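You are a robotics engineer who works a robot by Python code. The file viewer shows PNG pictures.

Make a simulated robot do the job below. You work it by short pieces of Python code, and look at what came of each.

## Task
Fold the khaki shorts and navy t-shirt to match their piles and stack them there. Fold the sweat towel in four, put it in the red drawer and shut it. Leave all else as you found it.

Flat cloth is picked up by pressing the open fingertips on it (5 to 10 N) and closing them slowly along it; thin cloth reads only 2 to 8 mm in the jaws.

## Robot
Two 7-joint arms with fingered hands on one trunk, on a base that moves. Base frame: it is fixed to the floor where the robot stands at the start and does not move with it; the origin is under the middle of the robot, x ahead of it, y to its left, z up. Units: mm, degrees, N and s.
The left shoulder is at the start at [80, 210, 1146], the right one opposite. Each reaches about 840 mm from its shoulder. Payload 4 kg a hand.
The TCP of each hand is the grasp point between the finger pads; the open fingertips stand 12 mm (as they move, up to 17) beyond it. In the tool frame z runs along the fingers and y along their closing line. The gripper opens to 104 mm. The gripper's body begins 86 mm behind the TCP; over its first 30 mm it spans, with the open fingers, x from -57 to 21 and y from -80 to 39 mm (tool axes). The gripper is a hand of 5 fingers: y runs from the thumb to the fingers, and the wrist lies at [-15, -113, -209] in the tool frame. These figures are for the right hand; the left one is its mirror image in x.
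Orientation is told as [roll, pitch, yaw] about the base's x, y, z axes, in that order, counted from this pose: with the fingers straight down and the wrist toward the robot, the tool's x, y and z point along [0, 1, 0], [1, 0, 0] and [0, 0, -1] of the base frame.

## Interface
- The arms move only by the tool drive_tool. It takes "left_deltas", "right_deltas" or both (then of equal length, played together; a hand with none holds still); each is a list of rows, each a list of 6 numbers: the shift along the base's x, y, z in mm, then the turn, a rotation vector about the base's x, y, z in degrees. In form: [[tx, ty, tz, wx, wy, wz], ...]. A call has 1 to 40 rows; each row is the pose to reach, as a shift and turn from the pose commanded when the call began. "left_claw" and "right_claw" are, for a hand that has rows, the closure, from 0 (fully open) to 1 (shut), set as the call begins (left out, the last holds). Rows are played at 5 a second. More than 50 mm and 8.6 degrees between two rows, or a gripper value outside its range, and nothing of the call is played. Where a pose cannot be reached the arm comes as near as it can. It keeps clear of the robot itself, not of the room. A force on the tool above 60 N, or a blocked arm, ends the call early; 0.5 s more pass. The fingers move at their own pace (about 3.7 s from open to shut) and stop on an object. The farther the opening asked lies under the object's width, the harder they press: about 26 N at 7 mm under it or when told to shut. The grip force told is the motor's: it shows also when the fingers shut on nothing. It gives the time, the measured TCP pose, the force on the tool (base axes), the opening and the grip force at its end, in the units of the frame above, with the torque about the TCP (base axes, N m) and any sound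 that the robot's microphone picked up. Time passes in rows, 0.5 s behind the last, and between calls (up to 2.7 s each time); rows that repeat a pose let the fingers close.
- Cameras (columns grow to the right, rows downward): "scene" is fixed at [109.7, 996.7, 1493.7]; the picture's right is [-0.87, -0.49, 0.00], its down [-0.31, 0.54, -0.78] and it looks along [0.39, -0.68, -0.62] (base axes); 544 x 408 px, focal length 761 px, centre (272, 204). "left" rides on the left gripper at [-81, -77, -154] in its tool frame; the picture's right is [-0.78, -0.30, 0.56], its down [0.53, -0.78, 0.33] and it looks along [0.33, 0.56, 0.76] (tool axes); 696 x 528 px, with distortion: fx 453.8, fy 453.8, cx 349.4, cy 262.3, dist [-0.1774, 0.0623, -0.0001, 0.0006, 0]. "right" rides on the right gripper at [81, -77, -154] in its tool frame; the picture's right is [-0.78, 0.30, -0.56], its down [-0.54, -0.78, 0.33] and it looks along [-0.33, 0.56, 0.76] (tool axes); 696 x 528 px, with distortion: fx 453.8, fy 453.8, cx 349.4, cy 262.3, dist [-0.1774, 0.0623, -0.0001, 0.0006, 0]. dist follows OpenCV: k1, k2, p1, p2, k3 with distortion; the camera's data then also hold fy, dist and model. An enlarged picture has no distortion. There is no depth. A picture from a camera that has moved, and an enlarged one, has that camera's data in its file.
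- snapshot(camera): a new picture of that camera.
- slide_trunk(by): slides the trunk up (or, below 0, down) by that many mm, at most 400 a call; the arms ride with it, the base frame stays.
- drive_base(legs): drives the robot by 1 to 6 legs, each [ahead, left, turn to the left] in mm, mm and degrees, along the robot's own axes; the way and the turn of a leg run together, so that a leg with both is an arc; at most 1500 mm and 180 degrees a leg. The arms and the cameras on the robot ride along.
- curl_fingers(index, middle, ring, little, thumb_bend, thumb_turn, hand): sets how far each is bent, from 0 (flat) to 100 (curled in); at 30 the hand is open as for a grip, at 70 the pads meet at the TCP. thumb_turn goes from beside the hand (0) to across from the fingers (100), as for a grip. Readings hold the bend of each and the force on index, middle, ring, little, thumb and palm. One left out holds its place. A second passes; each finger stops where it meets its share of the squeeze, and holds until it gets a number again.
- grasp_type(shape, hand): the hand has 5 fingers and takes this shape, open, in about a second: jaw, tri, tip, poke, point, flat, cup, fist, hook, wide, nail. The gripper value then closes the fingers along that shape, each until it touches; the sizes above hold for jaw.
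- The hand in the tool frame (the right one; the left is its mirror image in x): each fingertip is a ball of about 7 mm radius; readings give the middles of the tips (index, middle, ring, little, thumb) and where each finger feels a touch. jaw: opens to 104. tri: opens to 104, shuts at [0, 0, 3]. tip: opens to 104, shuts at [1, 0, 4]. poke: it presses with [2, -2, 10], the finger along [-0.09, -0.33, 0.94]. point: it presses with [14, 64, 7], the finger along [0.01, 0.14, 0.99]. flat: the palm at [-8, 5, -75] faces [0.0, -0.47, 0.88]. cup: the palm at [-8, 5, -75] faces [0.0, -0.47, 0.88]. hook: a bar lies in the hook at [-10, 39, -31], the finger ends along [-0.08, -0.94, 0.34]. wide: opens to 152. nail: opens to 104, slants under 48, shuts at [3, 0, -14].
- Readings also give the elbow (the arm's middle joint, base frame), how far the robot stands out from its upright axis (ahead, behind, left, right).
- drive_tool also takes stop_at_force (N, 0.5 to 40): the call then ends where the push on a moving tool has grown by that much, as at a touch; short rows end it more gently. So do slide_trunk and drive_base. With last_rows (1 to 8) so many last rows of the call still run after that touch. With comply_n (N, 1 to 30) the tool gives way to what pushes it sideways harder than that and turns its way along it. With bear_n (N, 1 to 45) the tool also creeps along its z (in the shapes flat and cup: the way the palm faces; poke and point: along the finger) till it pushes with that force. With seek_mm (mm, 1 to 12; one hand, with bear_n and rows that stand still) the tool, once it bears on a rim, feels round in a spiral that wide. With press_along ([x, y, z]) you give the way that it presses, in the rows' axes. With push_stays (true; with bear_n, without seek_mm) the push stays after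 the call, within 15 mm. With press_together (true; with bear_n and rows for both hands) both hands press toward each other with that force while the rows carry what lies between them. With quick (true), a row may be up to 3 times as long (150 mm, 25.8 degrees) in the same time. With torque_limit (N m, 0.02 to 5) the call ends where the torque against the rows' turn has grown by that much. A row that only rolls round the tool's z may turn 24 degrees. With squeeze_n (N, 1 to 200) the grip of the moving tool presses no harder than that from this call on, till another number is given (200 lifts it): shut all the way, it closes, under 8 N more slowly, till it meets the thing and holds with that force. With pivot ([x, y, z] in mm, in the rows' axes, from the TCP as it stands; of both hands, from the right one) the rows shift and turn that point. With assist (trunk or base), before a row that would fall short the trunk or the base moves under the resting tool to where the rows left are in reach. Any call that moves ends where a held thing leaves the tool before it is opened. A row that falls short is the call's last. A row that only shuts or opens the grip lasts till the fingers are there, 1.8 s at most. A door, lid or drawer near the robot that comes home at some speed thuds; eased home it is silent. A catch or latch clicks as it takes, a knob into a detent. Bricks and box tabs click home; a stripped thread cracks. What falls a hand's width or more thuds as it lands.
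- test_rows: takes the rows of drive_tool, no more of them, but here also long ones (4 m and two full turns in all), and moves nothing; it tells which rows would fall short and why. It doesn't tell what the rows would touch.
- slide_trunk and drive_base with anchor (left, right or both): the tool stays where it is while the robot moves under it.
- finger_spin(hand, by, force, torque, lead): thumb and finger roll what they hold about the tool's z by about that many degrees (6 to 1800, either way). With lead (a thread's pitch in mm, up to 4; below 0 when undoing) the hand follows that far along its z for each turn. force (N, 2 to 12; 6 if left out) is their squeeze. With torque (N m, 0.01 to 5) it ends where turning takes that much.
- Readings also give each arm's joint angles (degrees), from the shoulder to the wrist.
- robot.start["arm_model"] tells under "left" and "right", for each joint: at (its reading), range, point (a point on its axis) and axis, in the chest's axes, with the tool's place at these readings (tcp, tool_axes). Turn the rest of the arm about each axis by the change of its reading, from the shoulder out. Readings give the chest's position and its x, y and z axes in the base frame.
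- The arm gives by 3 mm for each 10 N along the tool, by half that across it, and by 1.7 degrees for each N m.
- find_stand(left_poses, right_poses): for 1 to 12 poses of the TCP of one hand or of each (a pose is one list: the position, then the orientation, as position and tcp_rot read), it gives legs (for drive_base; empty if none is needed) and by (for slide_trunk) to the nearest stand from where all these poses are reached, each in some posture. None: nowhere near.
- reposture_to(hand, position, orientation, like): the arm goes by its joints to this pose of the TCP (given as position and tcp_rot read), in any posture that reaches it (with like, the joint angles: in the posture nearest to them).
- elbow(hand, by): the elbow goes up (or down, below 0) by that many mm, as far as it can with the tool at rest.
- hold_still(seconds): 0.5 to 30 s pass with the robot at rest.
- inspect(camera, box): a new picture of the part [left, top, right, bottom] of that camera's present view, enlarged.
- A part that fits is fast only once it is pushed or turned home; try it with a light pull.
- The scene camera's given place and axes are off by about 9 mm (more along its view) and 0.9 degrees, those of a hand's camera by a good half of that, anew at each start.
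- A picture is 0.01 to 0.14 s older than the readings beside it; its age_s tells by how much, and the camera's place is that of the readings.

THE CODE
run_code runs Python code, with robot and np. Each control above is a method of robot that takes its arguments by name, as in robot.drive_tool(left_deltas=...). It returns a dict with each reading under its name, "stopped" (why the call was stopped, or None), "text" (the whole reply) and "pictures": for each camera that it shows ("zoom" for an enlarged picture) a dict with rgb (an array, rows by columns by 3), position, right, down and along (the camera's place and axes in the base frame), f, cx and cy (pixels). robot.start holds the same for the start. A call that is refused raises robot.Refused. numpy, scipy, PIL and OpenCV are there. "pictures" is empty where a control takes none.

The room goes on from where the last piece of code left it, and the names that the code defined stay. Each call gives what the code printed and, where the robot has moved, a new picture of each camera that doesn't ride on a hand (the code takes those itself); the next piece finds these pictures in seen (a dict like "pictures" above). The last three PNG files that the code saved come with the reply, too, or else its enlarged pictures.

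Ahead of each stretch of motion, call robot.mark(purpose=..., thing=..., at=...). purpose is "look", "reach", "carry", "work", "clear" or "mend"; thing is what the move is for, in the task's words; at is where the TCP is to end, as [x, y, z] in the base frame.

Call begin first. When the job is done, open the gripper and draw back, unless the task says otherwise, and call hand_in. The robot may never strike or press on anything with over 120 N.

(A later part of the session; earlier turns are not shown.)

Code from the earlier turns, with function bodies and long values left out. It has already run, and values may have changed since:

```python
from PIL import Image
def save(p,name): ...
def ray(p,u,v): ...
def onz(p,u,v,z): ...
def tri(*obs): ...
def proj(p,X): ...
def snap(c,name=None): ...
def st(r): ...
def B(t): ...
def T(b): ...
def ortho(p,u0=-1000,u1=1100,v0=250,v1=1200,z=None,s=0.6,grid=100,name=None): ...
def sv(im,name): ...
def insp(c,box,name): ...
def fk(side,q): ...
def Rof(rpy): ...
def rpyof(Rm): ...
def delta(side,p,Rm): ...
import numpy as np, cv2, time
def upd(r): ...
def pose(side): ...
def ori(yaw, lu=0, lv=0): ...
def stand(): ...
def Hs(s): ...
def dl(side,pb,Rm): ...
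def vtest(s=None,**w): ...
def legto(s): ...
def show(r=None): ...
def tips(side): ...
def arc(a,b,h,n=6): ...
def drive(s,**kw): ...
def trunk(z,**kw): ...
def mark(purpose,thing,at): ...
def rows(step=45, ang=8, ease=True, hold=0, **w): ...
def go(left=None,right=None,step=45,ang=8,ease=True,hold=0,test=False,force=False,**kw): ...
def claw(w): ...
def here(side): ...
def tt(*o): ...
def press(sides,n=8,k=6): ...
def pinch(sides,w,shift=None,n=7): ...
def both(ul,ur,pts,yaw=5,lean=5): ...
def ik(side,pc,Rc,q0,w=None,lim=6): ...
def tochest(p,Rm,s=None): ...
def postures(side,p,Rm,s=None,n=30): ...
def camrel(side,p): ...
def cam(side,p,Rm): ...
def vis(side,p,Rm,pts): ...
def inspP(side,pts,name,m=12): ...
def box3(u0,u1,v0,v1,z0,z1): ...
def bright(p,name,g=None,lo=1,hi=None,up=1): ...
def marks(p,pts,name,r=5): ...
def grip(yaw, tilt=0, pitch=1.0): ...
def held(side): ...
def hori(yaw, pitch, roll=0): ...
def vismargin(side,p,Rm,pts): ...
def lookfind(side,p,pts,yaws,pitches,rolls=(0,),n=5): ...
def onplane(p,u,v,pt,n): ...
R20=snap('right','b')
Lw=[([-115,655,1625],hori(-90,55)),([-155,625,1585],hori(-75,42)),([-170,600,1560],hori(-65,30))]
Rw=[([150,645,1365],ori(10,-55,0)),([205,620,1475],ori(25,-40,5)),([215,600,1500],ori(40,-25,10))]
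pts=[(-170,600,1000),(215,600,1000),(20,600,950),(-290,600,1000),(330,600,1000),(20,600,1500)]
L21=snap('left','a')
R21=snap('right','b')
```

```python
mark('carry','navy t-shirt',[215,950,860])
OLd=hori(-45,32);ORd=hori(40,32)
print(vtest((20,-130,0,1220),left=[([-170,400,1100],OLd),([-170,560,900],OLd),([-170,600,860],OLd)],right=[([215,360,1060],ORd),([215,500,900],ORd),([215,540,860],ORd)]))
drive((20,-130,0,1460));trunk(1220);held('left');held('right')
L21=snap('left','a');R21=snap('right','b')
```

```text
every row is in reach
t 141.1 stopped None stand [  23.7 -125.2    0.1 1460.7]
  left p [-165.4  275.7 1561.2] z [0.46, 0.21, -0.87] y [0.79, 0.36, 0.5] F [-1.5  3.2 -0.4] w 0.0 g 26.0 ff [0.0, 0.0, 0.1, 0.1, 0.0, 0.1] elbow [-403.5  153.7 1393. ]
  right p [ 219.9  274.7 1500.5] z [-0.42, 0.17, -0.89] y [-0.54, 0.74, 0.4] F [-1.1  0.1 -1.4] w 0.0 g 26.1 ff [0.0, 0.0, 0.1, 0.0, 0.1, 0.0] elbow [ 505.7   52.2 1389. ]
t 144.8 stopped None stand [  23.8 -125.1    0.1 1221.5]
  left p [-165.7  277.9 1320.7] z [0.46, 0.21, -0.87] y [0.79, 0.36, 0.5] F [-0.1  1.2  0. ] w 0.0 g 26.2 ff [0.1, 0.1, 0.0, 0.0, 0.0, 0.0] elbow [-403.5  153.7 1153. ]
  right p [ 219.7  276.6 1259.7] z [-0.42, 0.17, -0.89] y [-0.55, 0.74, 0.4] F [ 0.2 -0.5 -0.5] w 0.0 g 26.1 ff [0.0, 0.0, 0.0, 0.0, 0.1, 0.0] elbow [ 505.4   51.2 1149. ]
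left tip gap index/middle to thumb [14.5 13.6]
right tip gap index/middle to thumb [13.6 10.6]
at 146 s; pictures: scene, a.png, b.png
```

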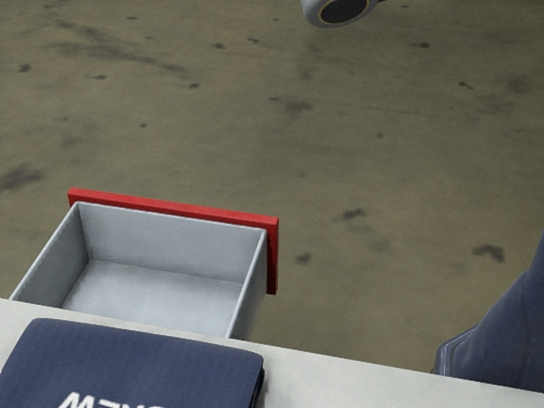

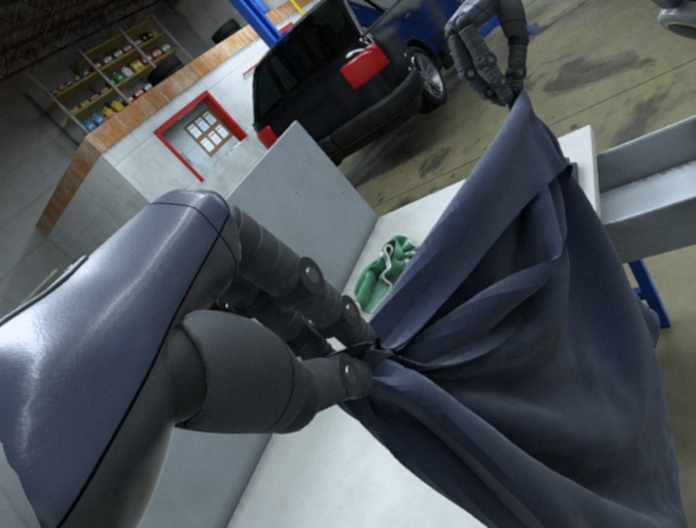

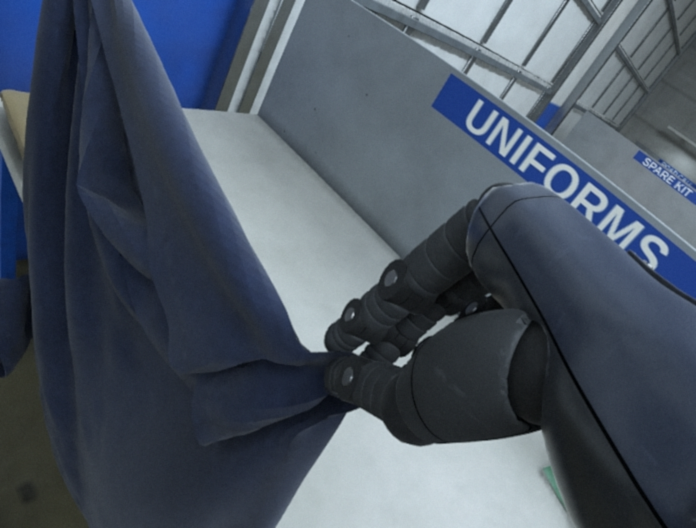

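```python
r=go(left=[([-168,330,1150],hori(-55,32)),([-168,440,980],OLd),([-168,575,885],OLd)],right=[([216,325,1085],ORd),([216,395,930],ORd),([216,505,885],ORd)],step=38)
drive((24,270,0,1220));held('left');held('right')
L22=snap('left','a');R22=snap('right','b')
```

```text
rows 16 wall 63
t 150.0 stopped None stand [  23.8 -125.1    0.1 1219.7]
  left p [-167.5  573.8  884.8] z [0.37, 0.38, -0.85] y [0.6, 0.6, 0.53] F [-1.  -0.8 -0.9] w 0.0 g 26.2 ff [0.0, 0.0, 0.0, 0.0, 0.0, 0.0] elbow [-289.3  136.8 1003. ]
  right p [216.4 505.  885. ] z [-0.34, 0.4, -0.85] y [-0.54, 0.65, 0.53] F [-0.7 -2.3 -0.4] w 0.0 g 26.3 ff [0.0, 0.0, 0.0, 0.0, 0.0, 0.1] elbow [379.5  54.  978. ]
  > left joints allow a turn about the tool's z of: [30.0, -170.0]
  > right joints allow a turn about the tool's z of: [220.0, -120.0]
t 152.8 stopped None stand [  23.7  270.7   -0.3 1219.7]
  left p [-165.2  968.5  883.4] z [0.37, 0.37, -0.85] y [0.6, 0.6, 0.53] F [-1.8  0.  -0.2] w 0.0 g 26.1 ff [0.0, 0.1, 0.0, 0.0, 0.1, 0.0] elbow [-287.9  529.3 1002. ]
  right p [218.1 898.6 883.4] z [-0.34, 0.4, -0.85] y [-0.54, 0.66, 0.53] F [ 0.3 -0.7 -1.3] w 0.0 g 25.8 ff [0.1, 0.0, 0.0, 0.1, 0.0, 0.0] elbow [380.7 445.6 977. ]
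left tip gap index/middle to thumb [13.5 12. ]
right tip gap index/middle to thumb [13.6 10.6]
at 154 s; pictures: scene, a.png, b.png
```

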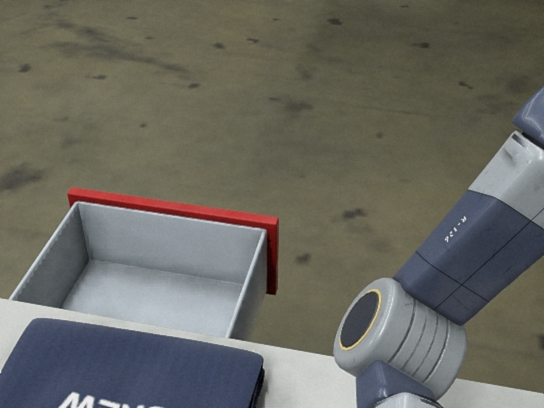

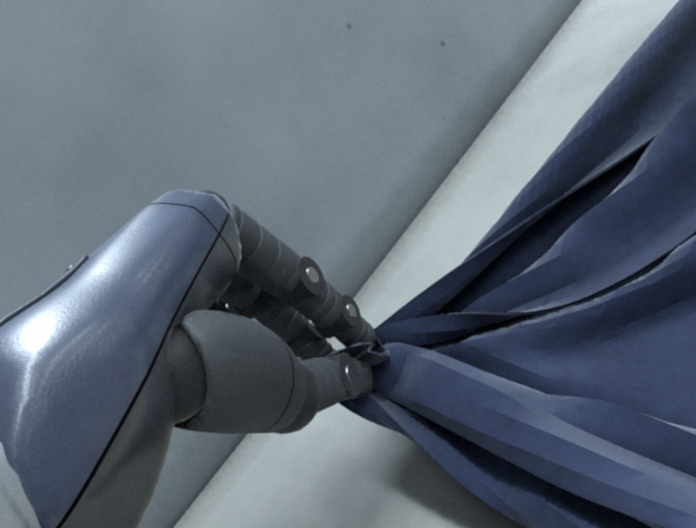

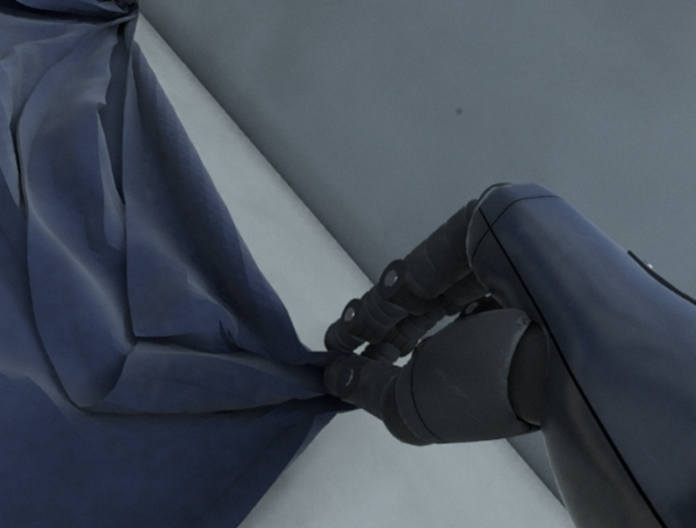

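```python
r=go(left=[([-168,1030,850],OLd)],right=[([220,960,850],ORd)],step=20)
mark('clear','navy t-shirt',[260,700,1200])
r=go(left=[([-172,1036,858],OLd),([-185,1040,890],OLd)],right=[([224,966,858],ORd),([240,970,890],ORd)],step=6,ease=False,left_claw=claw(45),right_claw=claw(45))
SH=[(-330,380,821),(-330,600,821),(-230,1040,821),(50,1040,821),(50,350,821),(50,700,821)]
SHr=[(400,380,821),(400,600,821),(300,1040,821),(0,1040,821),(0,350,821),(0,700,821)]
def lookf2(side,p,pts,n=3):
    o=[(round(vismargin(side,p,ori(y,lu,lv),pts)),y,lu,lv) for y in range(-90,91,15) for lu in range(-30,31,10) for lv in range(-40,11,10)]
    o.sort(reverse=True);return o[:n]
for p in [(-350,650,1200),(-350,650,1300),(-300,750,1300),(-400,550,1300)]: print(p,lookf2('left',p,SH))
L22=snap('left','a');R22=snap('right','b')
```

```text
5 rows: left hand would fall short: row 4, 5 (row 4: joint 4 at its end (1 is at the shoulder); short by 7.0 mm and 0.0 degrees; the last pose is in reach with the trunk moved by -50.0 mm; with assist the robot looks for a place from which the rows are in reach)
Traceback (most recent call last):
  File "code57", line 1, in <module>
    r=go(left=[([-168,1030,850],OLd)],right=[([220,960,850],ORd)],step=20)
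RuntimeError: not in reach
at 154 s; pictures: scene
```

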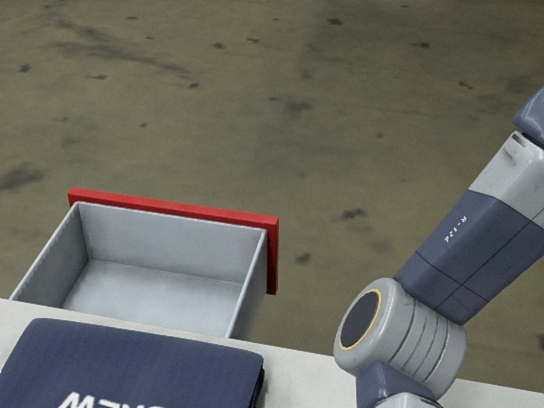

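```python
OLe=hori(-25,33)
mark('carry','navy t-shirt',[220,960,852])
r=go(left=[([-168,1028,856],OLe)],right=[([220,958,854],ORd)],step=20,ang=6)
mark('clear','navy t-shirt',[260,700,1200])
r=go(left=[([-172,1032,864],OLe),([-185,1034,895],OLe)],right=[([224,964,862],ORd),([240,968,895],ORd)],step=6,ease=False,left_claw=claw(45),right_claw=claw(45))
SH=[(-330,380,821),(-330,600,821),(-230,1040,821),(50,1040,821),(50,350,821),(50,700,821)]
SHr=[(400,380,821),(400,600,821),(300,1040,821),(0,1040,821),(0,350,821),(0,700,821)]
def lookf2(side,p,pts,n=3):
    o=[(round(vismargin(side,p,ori(y,lu,lv),pts)),y,lu,lv) for y in range(-90,91,15) for lu in range(-30,31,10) for lv in range(-40,11,10)]
    o.sort(reverse=True);return o[:n]
for p in [(-350,650,1200),(-350,650,1300),(-300,750,1300),(-400,550,1300)]: print(p,lookf2('left',p,SH))
L22=snap('left','a');R22=snap('right','b')
```

```text
rows 5 wall 38
t 155.7 stopped None stand [  23.1  266.    -0.2 1219.7]
  left p [-168.1 1025.7  856.5] z [0.23, 0.49, -0.84] y [0.36, 0.76, 0.54] F [-2.7 -1.6  1.1] w 0.0 g 26.3 ff [0.0, 0.1, 0.1, 0.0, 0.0, 0.0] elbow [-258.4  540.  1001. ]
  right p [219.9 957.1 854.6] z [-0.34, 0.41, -0.85] y [-0.54, 0.65, 0.53] F [-0.7 -0.6 -0.9] w 0.0 g 26.2 ff [0.1, 0.1, 0.0, 0.1, 0.0, 0.0] elbow [ 362.5  504.7 1000. ]
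  > left joints allow a turn about the tool's z of: [30.0, -10.0]
  > right joints allow a turn about the tool's z of: [20.0, -40.0]
rows 8 wall 27
t 158.5 stopped None stand [  23.1  266.1   -0.2 1219.2]
  left p [-183.6 1035.4  895.2] z [0.23, 0.49, -0.84] y [0.35, 0.76, 0.55] F [-2.1 -1.8 -0.2] w 44.4 g 0.1 ff [0.0, 0.1, 0.1, 0.0, 0.0, 0.2] elbow [-270.5  548.  1012.1]
  right p [240.1 968.7 894.6] z [-0.34, 0.4, -0.85] y [-0.55, 0.65, 0.53] F [-0.1 -0.5 -2.2] w 45.3 g 0.1 ff [0.0, 0.0, 0.0, 0.0, 0.1, 0.0] elbow [ 378.7  516.4 1020. ]
  > left joints allow a turn about the tool's z of: [30.0, -10.0]
  > right joints allow a turn about the tool's z of: [20.0, -30.0]
(-350, 650, 1200) [(9, -45, 0, -30), (1, -60, -10, -30), (-2, -60, -10, -40)]
(-350, 650, 1300) [(25, -30, 10, -30), (8, -45, -10, -30), (7, -60, -20, -40)]
(-300, 750, 1300) [(11, 15, 20, -30), (4, -30, 10, -40), (4, -45, -10, -40)]
(-400, 550, 1300) [(11, -45, -10, -20), (8, 30, 30, -10), (8, -45, 0, -30)]
at 158 s; pictures: scene, a.png, b.png
```

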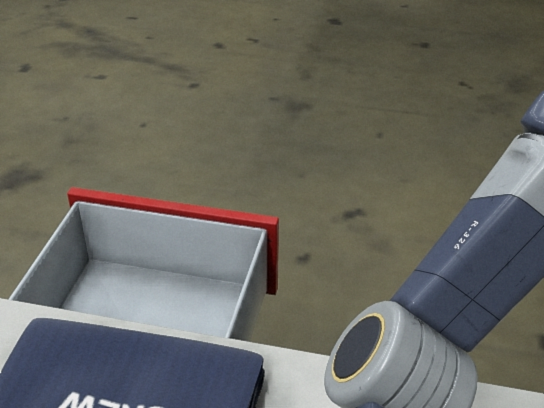

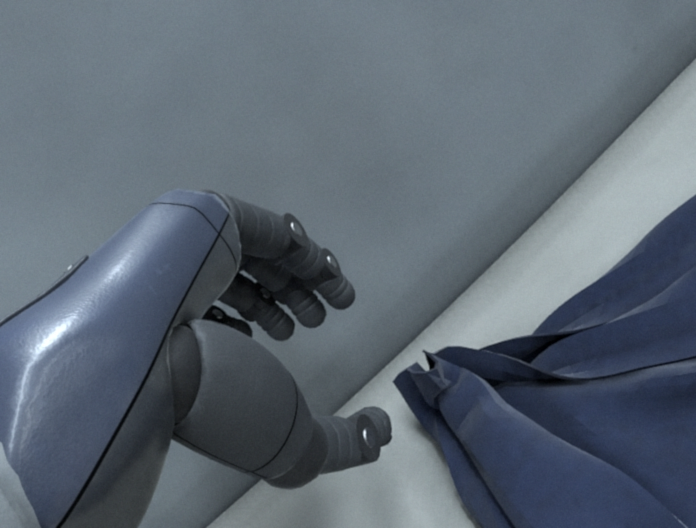

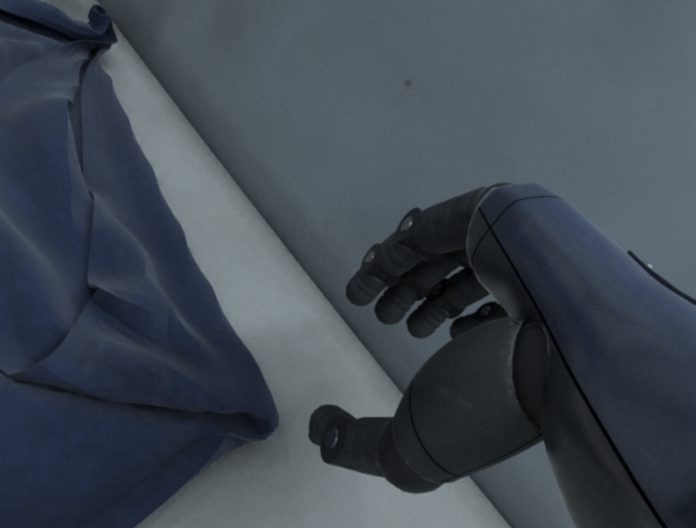

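```python
r=go(left=[([-260,880,1030],ori(-35,5,10)),([-320,760,1170],ori(-45,0,-12))],right=[([310,860,1030],ori(40,-8,10)),([370,760,1170],ori(45,0,-12))])
L23=snap('left','a');R23=snap('right','b')
drive((24,30,0,1220))
L24=snap('left','a');R24=snap('right','b')
def bo(im,hi=170): return (np.clip(im/hi,0,1)**0.85*255).astype('uint8')
A=dict(u0=-400,u1=450,v0=300,v1=1130,z=826,s=0.9,grid=50)
sv(bo(np.vstack([np.hstack([ortho(L23,**A),ortho(R23,**A)]),np.hstack([ortho(L24,**A),ortho(R24,**A)])])),'o1')
```

```text
rows 11 wall 2
t 161.2 stopped None stand [  23.1  266.    -0.2 1221. ]
  left p [-319.7  760.5 1171.3] z [0.0, -0.21, -0.98] y [0.71, 0.69, -0.14] F [-1.4  1.  -1.9] w 44.4 g 0.0 ff [0.0, 0.0, 0.0, 0.1, 0.1, 0.1] elbow [-442.1  505.3 1196. ]
  right p [ 370.2  759.6 1171.4] z [-0.01, -0.21, -0.98] y [-0.7, 0.7, -0.14] F [-0.9 -0.1  0.2] w 45.3 g 0.0 ff [0.0, 0.0, 0.0, 0.1, 0.0, 0.0] elbow [ 499.5  483.8 1225. ]
  > left joints allow a turn about the tool's z of: [30.0, -80.0]
  > right joints allow a turn about the tool's z of: [50.0, -30.0]
t 163.5 stopped None stand [  23.7   25.4   -0.4 1221. ]
  left p [-319.   520.1 1171. ] z [0.0, -0.21, -0.98] y [0.71, 0.69, -0.14] F [-0.5  0.1  0.3] w 44.4 g 0.1 ff [0.0, 0.1, 0.0, 0.1, 0.1, 0.0] elbow [-440.9  265.  1196. ]
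  right p [ 370.8  520.7 1171.1] z [-0.01, -0.21, -0.98] y [-0.7, 0.69, -0.14] F [-0.2 -0.  -0.5] w 45.3 g 0.0 ff [0.1, 0.1, 0.0, 0.1, 0.0, 0.1] elbow [ 500.3  245.6 1224. ]
at 164 s; pictures: scene, a.png, b.png, o1.png
```

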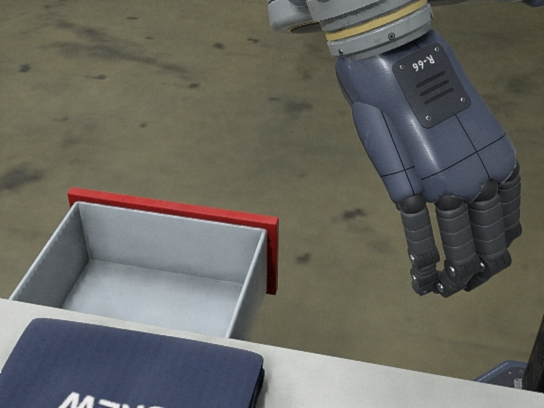

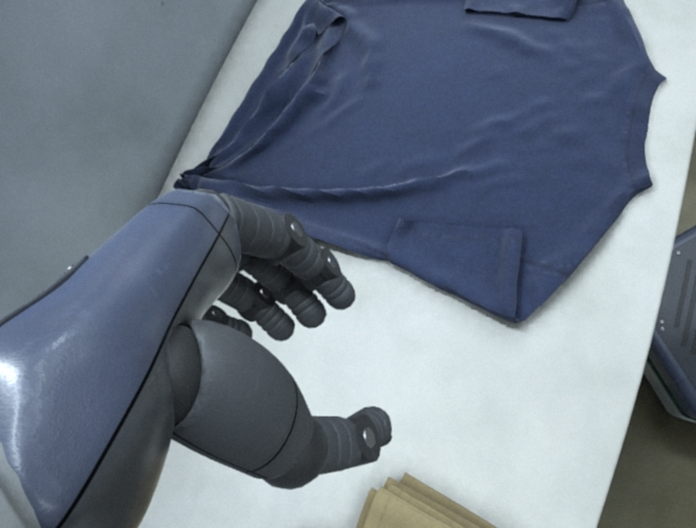

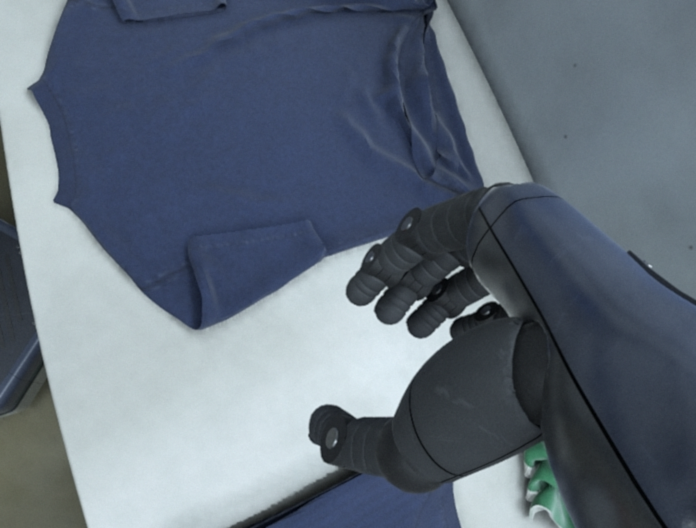

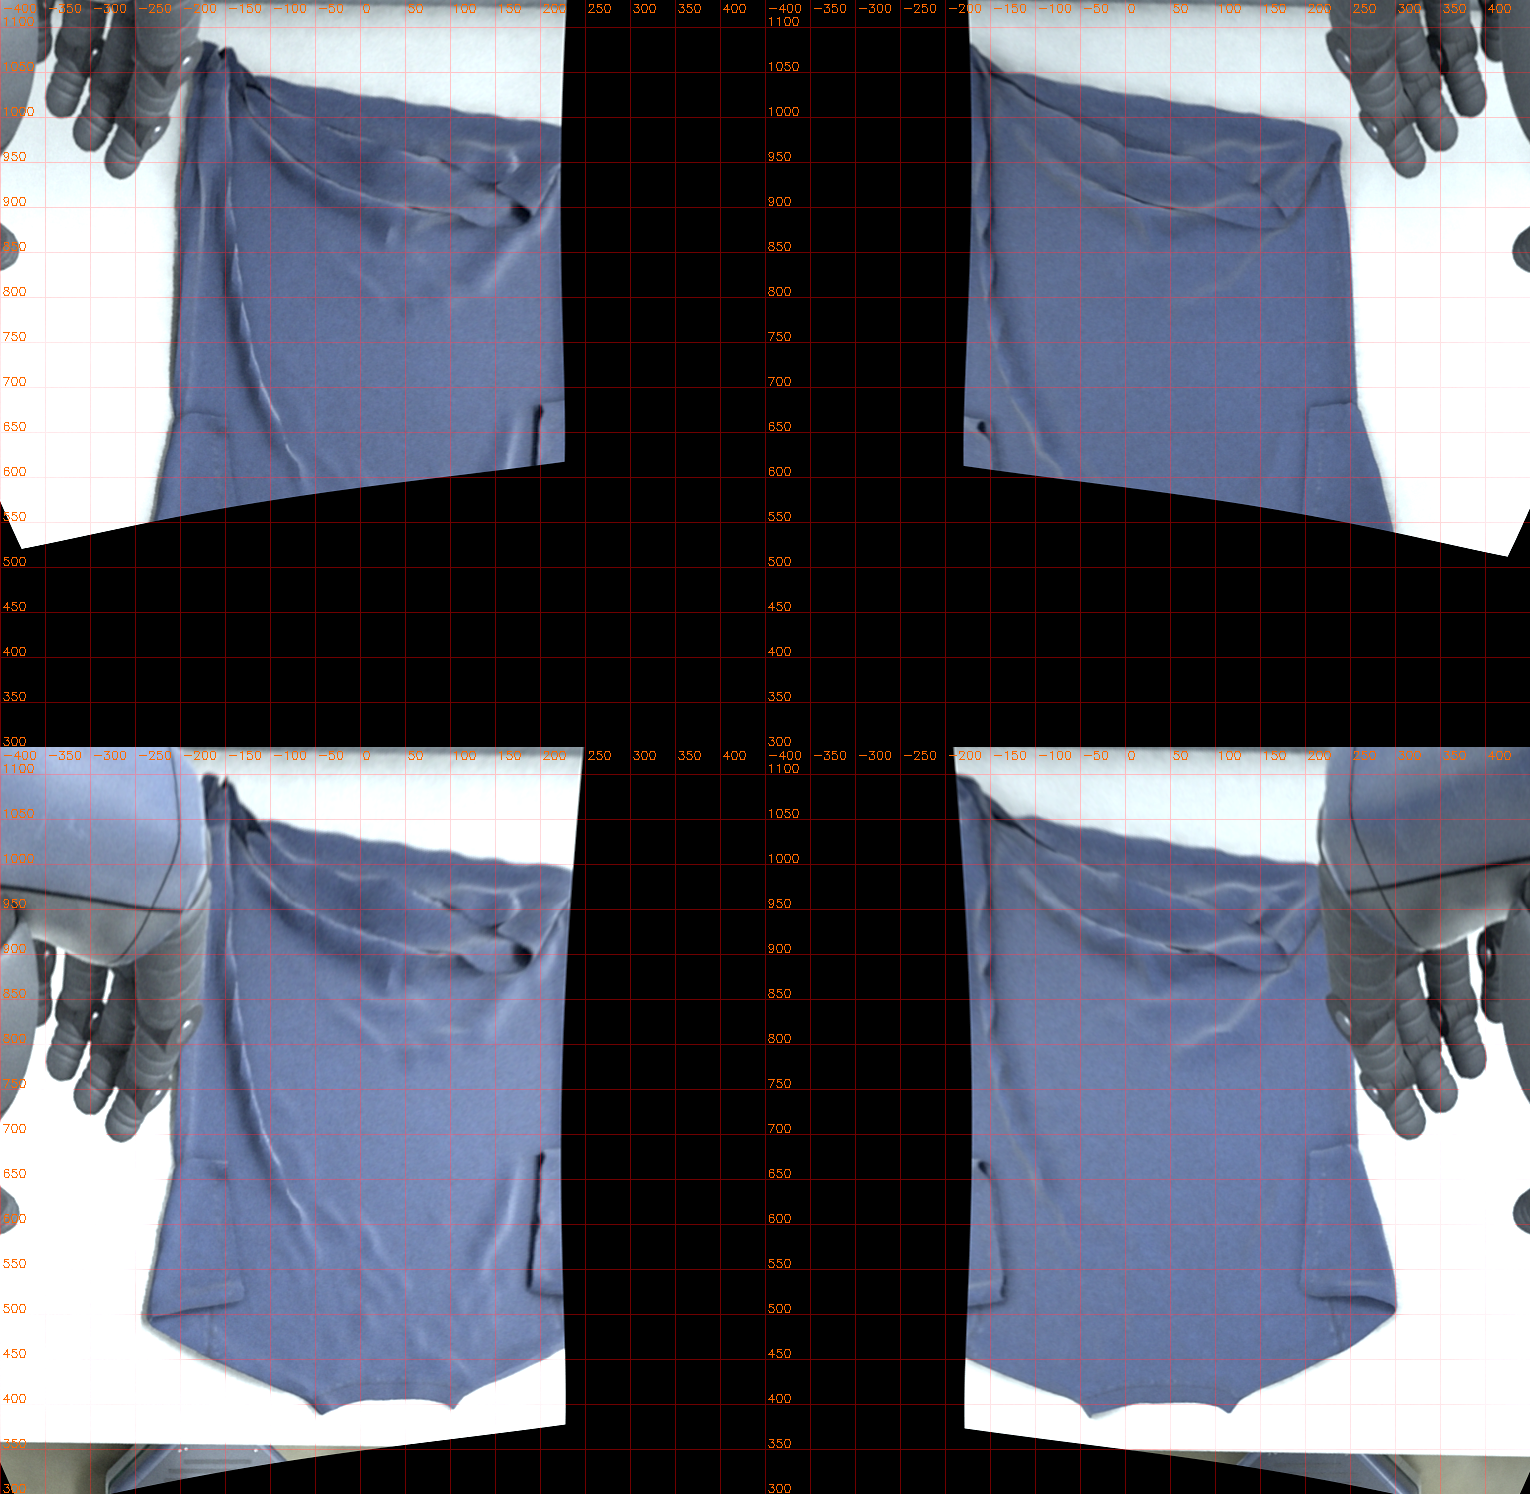

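```python
def contrast(p,name,up=1.4):
    a=np.asarray(p['rgb']).astype(float);g=a.mean(2);m=(a[...,2]>a[...,0]*1.25)&(a.sum(2)<450)
    lo,hi=np.percentile(g[m],[1,99.5]);lo*=0.7
    a=np.clip((a-lo)/(hi*1.15-lo),0,1)*255
    im=Image.fromarray(a.astype('uint8'));im.resize((int(im.width*up),int(im.height*up)),Image.LANCZOS).save(name+'.png')
Za=insp('left',[255,0,385,100],'z0');contrast(Za,'z0')
Zb=insp('left',[165,110,305,215],'z1');contrast(Zb,'z1')
Zc=insp('right',[330,0,500,215],'z2');contrast(Zc,'z2')
```

```text
at 164 s; pictures: z0.png, z1.png, z2.png
```

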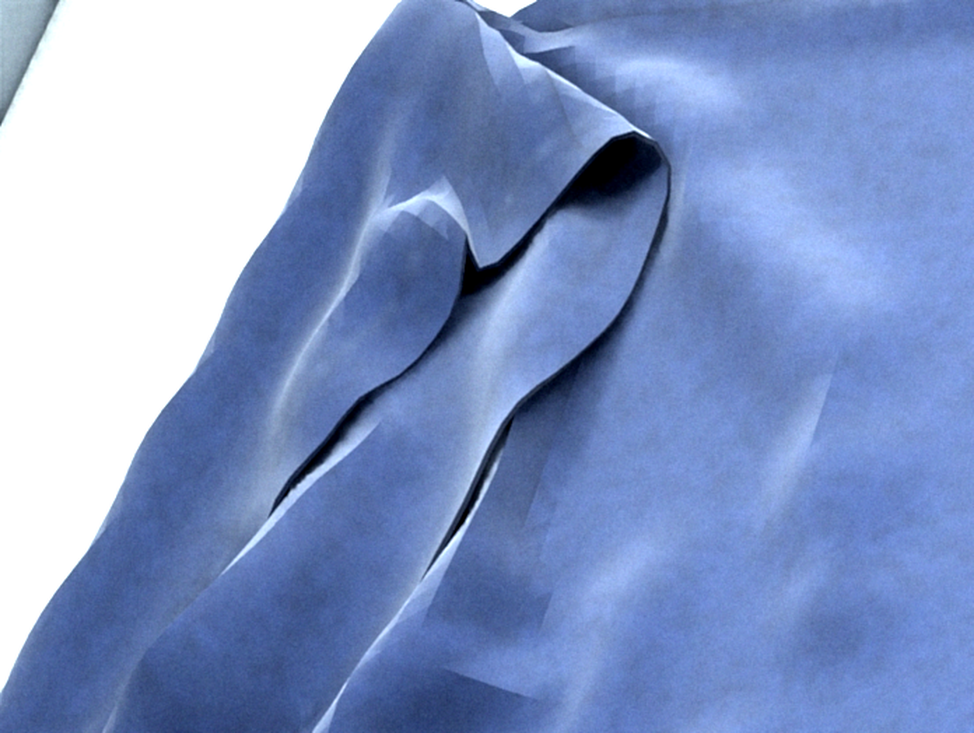

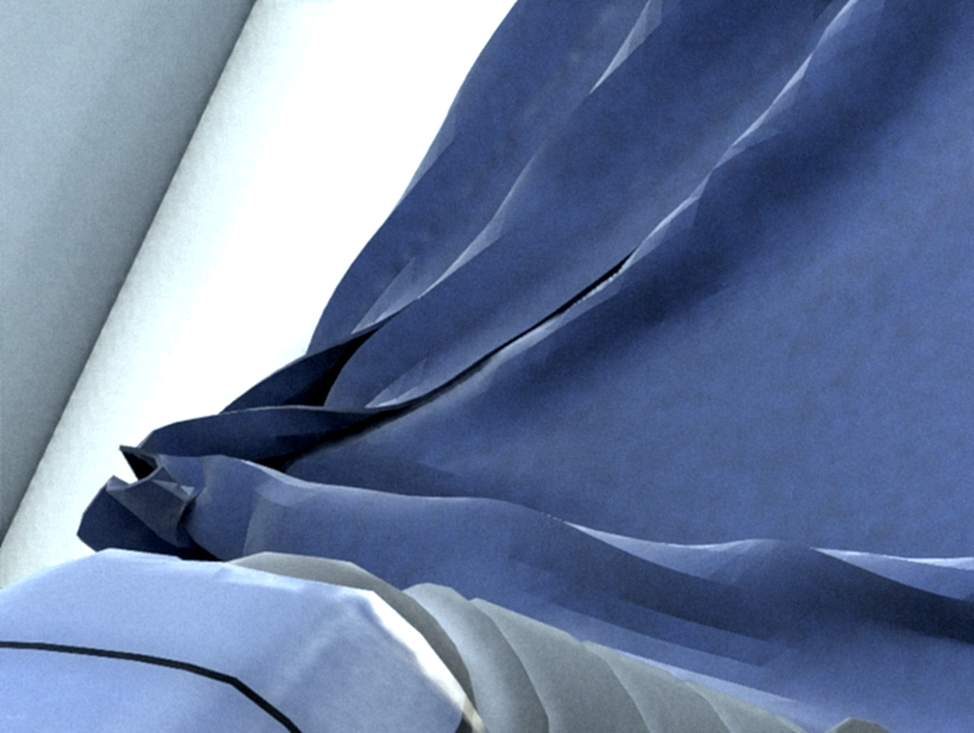

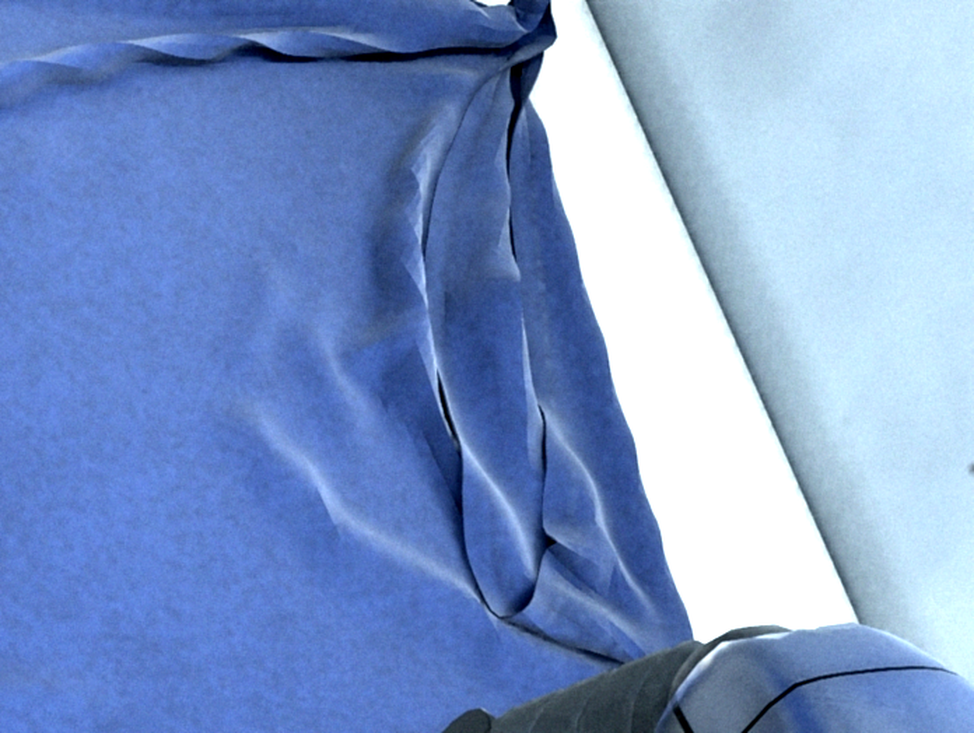

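```python
print('loop top',tt((L23,0,0),(L24,0,0))[1] if False else '')
# loop from two left views
c=proj(L23,[B([180,893,835])])[0];print(c)
print(vtest((30,305,0,1221),left=[([-190,1015,900],grip(-65,25)),([-190,1015,834],grip(-65,25)),([-205,1015,834],grip(-65,25))],right=[([190,895,900],grip(60,-8)),([190,895,837],grip(60,-8)),([262,1055,850],hori(35,25))]))
mark('reach','navy t-shirt',[190,895,840])
drive((30,305,0,1221))
r=go(left=[([-215,980,930],grip(-65,22))],right=[([215,860,930],grip(60,-8))],left_claw=claw(8),right_claw=claw(45))
L25=snap('left','a');R25=snap('right','b');contrast(L25,'a',1.3);contrast(R25,'b',1.3)
sv(bo(np.hstack([ortho(L25,-260,0,850,1130,z=828,s=2.2,grid=25),ortho(R25,60,320,800,1080,z=830,s=2.2,grid=25)]),130),'o1')
```

```text
loop top 
[477.4  16.1]
every row is in reach
t 166.2 stopped None stand [  25.6  307.     0.4 1221. ]
  left p [-319.6  798.7 1170.3] z [0.01, -0.21, -0.98] y [0.7, 0.7, -0.14] F [-1.4  0.5 -0.6] w 44.4 g 0.1 ff [0.0, 0.1, 0.0, 0.1, 0.0, 0.1] elbow [-439.3  541.1 1196. ]
  right p [ 369.7  805.3 1170.4] z [-0.0, -0.21, -0.98] y [-0.71, 0.69, -0.15] F [ 0.3 -2.2 -0.4] w 45.3 g 0.0 ff [0.0, 0.0, 0.0, 0.1, 0.0, 0.0] elbow [ 502.5  530.  1224. ]
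rows 9 wall 2
t 168.5 stopped None stand [  25.6  307.1    0.4 1221.4]
  left p [-215.4  979.3  929.6] z [-0.14, 0.35, -0.93] y [0.91, 0.42, 0.01] F [-1.2 -1.9  0.8] w 7.8 g 0.1 ff [0.0, 0.0, 0.0, 0.1, 0.0, 0.0] elbow [-360.   580.2 1076. ]
  right p [214.8 858.4 930.2] z [0.05, 0.13, -0.99] y [-0.87, 0.5, 0.02] F [ 0.1 -0.7  0.5] w 45.3 g 0.2 ff [0.1, 0.1, 0.1, 0.0, 0.1, 0.1] elbow [ 454.4  530.4 1068. ]
  > left joints allow a turn about the tool's z of: [60.0, -200.0]
  > right joints allow a turn about the tool's z of: [130.0, -140.0]
at 168 s; pictures: scene, a.png, b.png, o1.png
```

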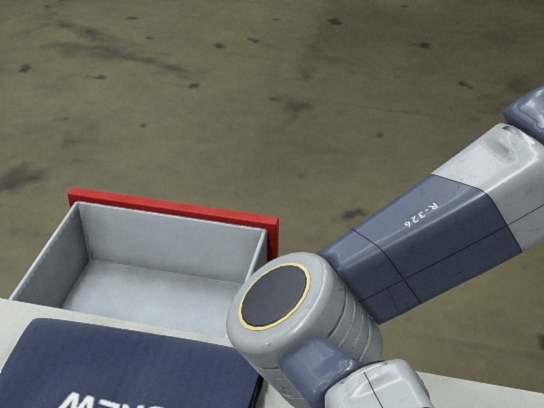

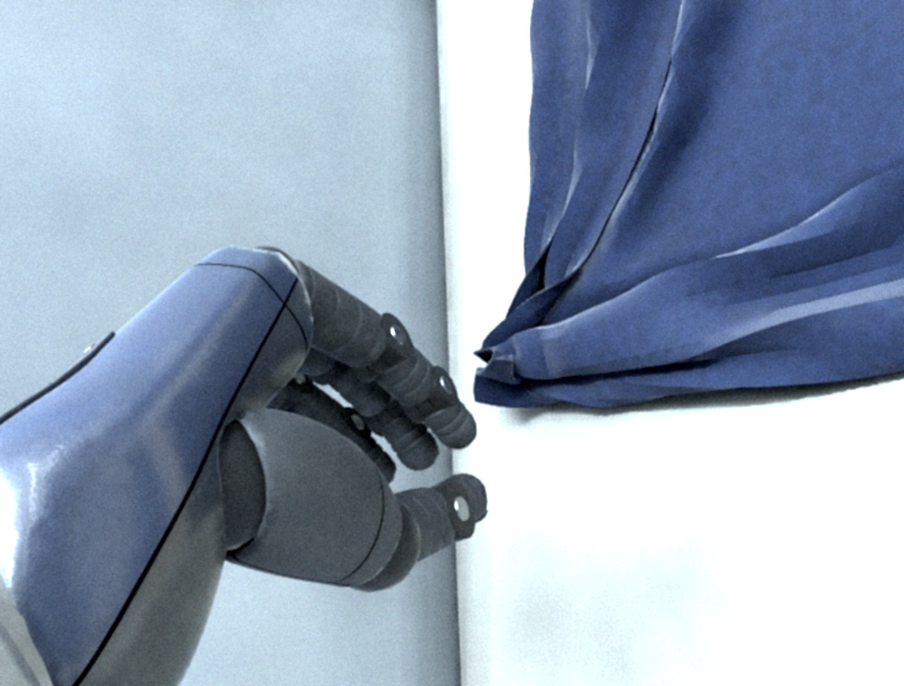

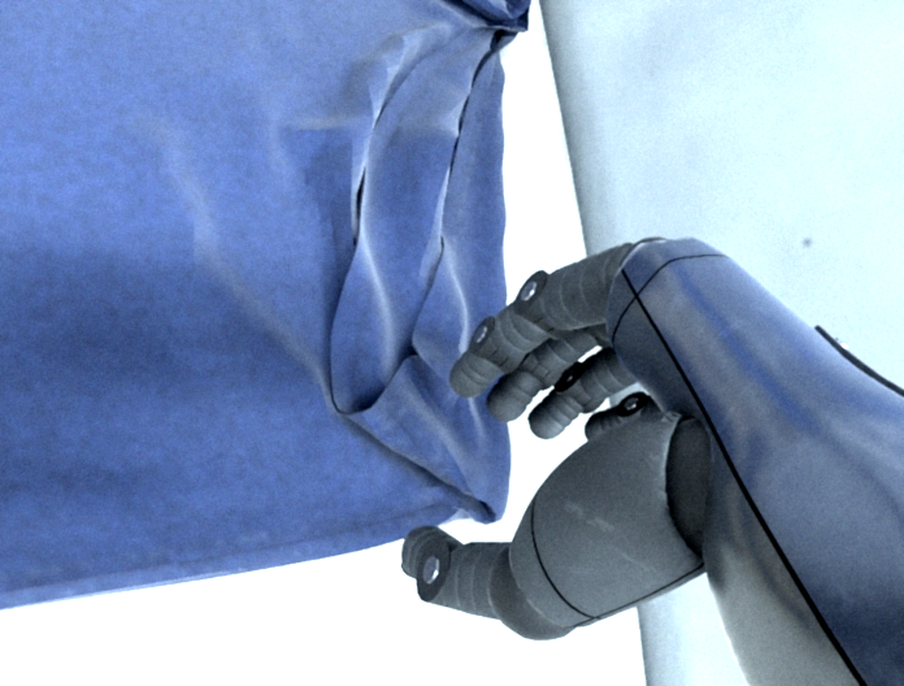

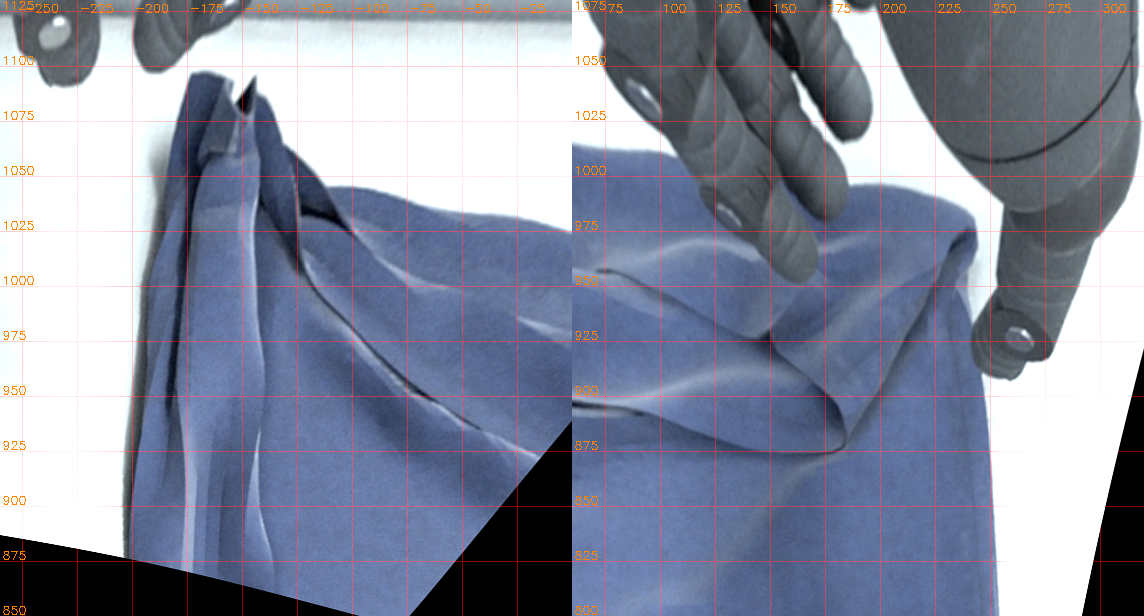

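```python
Zd=insp('right',[225,245,405,415],'z2');contrast(Zd,'z2')
j=1/1.4;k=1/1.3
print('top',tt((Za,632*j,133*j),(R25,352*k,413*k)))
print('wall',tt((Za,668*j,175*j),(R25,331*k,395*k)))
print('kink',tt((Za,482*j,268*j),(R25,412*k,353*k)))
print('Atip',tt((Zb,120*j,445*j),(L25,474*k,352*k)))
print('Alobe',tt((Zb,78*j,535*j),(L25,476*k,402*k)))
print(tips('left')-here('left'),tips('right')-here('right'))
```

```text
top (array([183.6, 887.2, 832.8]), [3.4, 3.4])
wall (array([174.9, 876.5, 829. ]), [1.9, 1.9])
kink (array([149.1, 925.7, 828.5]), [1.0, 1.0])
Atip (array([-168.2, 1020.2,  887.2]), [0.2, 0.2])
Alobe (array([-128.8, 1312.3,  657.7]), [0.4, 0.4])
[[ 11.5   1.1  -5.6]
 [  4.8  15.6   0.8]
 [  0.6  28.1   9.4]
 [ -2.8  35.8  28.6]
 [-11.9  -3.6  -3.8]] [[-28.6  10.6  -4.3]
 [-20.1  25.2  -1.7]
 [-11.6  39.1   4.1]
 [ -7.3  50.9  18. ]
 [ 26.2 -15.   -3. ]]
at 168 s; pictures: z2.png
```

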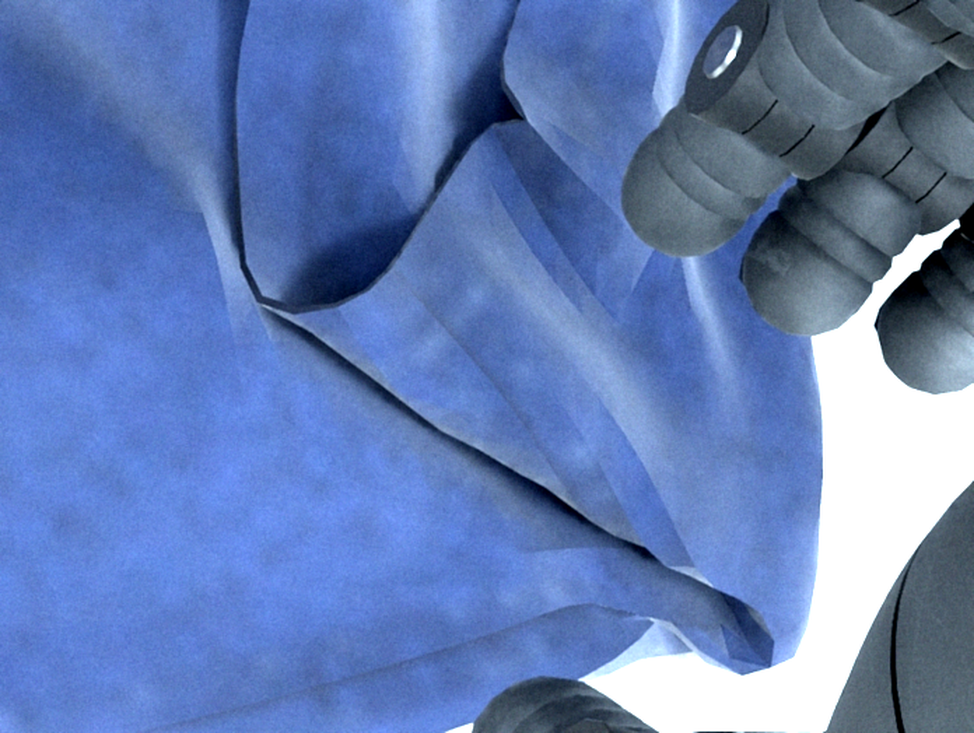

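```python
OB=grip(60,-6,1.8)
r=go(left=[([-200,1003,870],None),([-200,1003,840],None)],right=[([197,908,870],OB),([196,912,840],OB)],step=25,right_claw=claw(30))
z=[[0,0,0,0,0,0]]*6
r=robot.drive_tool(left_deltas=z,bear_n=8,press_along=[0,0,-1],push_stays=True);show(r)
r=press(['right'],4,5)
print(tips('left'),tips('right'))
L26=snap('left','a');Zd=insp('right',[250,250,450,470],'z2');contrast(Zd,'z2',1.2);contrast(L26,'a',1.2)
```

```text
rows 6 wall 11
t 170.3 stopped None stand [  25.6  307.1    0.4 1222. ]
  left p [-199.6 1002.3  840.2] z [-0.14, 0.35, -0.93] y [0.91, 0.42, 0.02] F [-2.4 -0.6  0.5] w 7.8 g 0.1 ff [0.0, 0.0, 0.0, 0.1, 0.2, 0.0] elbow [-320.   593.9 1055. ]
  right p [196.3 912.3 840.1] z [0.03, 0.11, -0.99] y [-0.87, 0.5, 0.03] F [ 0.2 -0.9  0.4] w 29.4 g 0.1 ff [0.1, 0.0, 0.0, 0.1, 0.0, 0.1] elbow [ 409.5  564.4 1049. ]
  > left joints allow a turn about the tool's z of: [30.0, -160.0]
  > right joints allow a turn about the tool's z of: [180.0, -60.0]
t 171.6 stopped None stand [  25.6  307.1    0.4 1222.1]
  left p [-198.9 1004.   833.9] z [-0.14, 0.35, -0.92] y [0.91, 0.42, 0.02] F [-2.1  1.1  6.3] w 9.0 g 0.1 ff [6.2, 0.0, 0.0, 0.0, 0.0, 0.0] elbow [-316.6  594.9 1053. ]
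  right p [196.5 912.1 840.3] z [0.03, 0.11, -0.99] y [-0.87, 0.5, 0.03] F [ 0.4 -0.8  0.1] w 29.4 g 0.1 ff [0.1, 0.0, 0.0, 0.0, 0.1, 0.0] elbow [ 408.6  564.7 1049. ]
  > left joints allow a turn about the tool's z of: [30.0, -160.0]
t 172.8 stopped None stand [  25.6  307.1    0.4 1222.1]
  left p [-199.  1004.   834.4] z [-0.14, 0.35, -0.93] y [0.91, 0.42, 0.02] F [-1.6  0.1  7.9] w 7.8 g 0.0 ff [8.3, 0.0, 0.0, 0.0, 0.0, 0.0] elbow [-316.3  595.8 1053. ]
  right p [196.5 911.9 835.3] z [0.02, 0.11, -0.99] y [-0.87, 0.5, 0.03] F [ 0.7 -0.7  2.9] w 31.5 g 0.0 ff [0.1, 0.1, 0.0, 0.0, 0.1, 0.0] elbow [ 407.3  564.  1046. ]
  > right joints allow a turn about the tool's z of: [180.0, -60.0]
[[-188.1 1004.8  828.7]
 [-194.2 1019.6  835.3]
 [-198.4 1032.1  844. ]
 [-202.  1039.6  863.2]
 [-210.8 1000.4  830.5]] [[174.  918.8 830.9]
 [183.3 932.3 834.6]
 [189.4 946.9 839.4]
 [196.2 959.7 852.9]
 [216.2 900.4 831.4]]
at 173 s; pictures: scene, z2.png, a.png
```

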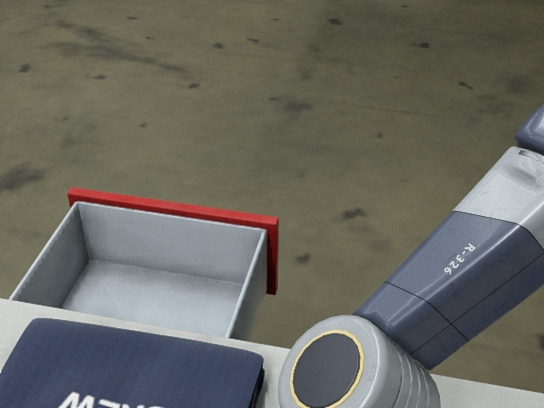

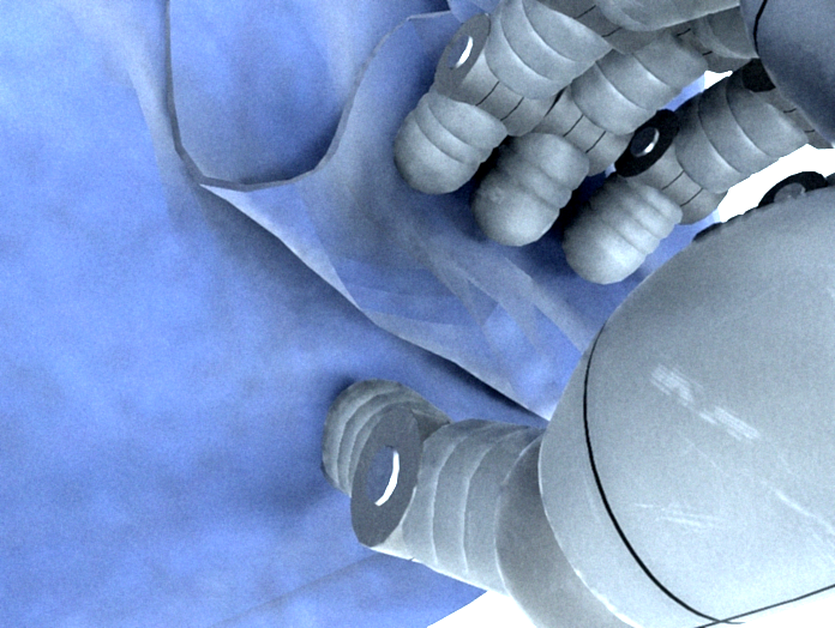

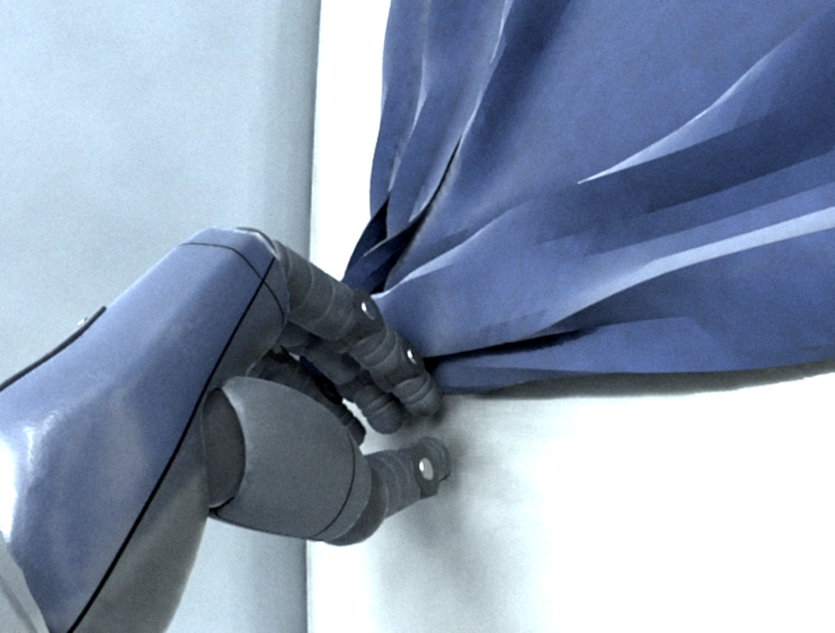

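```python
Ze=insp('left',[300,200,560,400],'z0');contrast(Ze,'z0',1.4)
Zf=insp('right',[150,0,420,110],'z1');contrast(Zf,'z1',1.4)
k=1/1.3;j=1/1.2
print('pleat end',tt((L25,690*k,371*k),(L26,585*j,333*j)))
sv(bo(np.hstack([ortho(L25,-230,-80,880,1100,z=835,s=3,grid=10),ortho(L26,-230,-80,880,1100,z=835,s=3,grid=10)]),130),'o1')
```

```text
pleat end (array([-158.4, 1016.6,  721.5]), [4.1, 4.1])
at 173 s; pictures: z0.png, z1.png, o1.png
```

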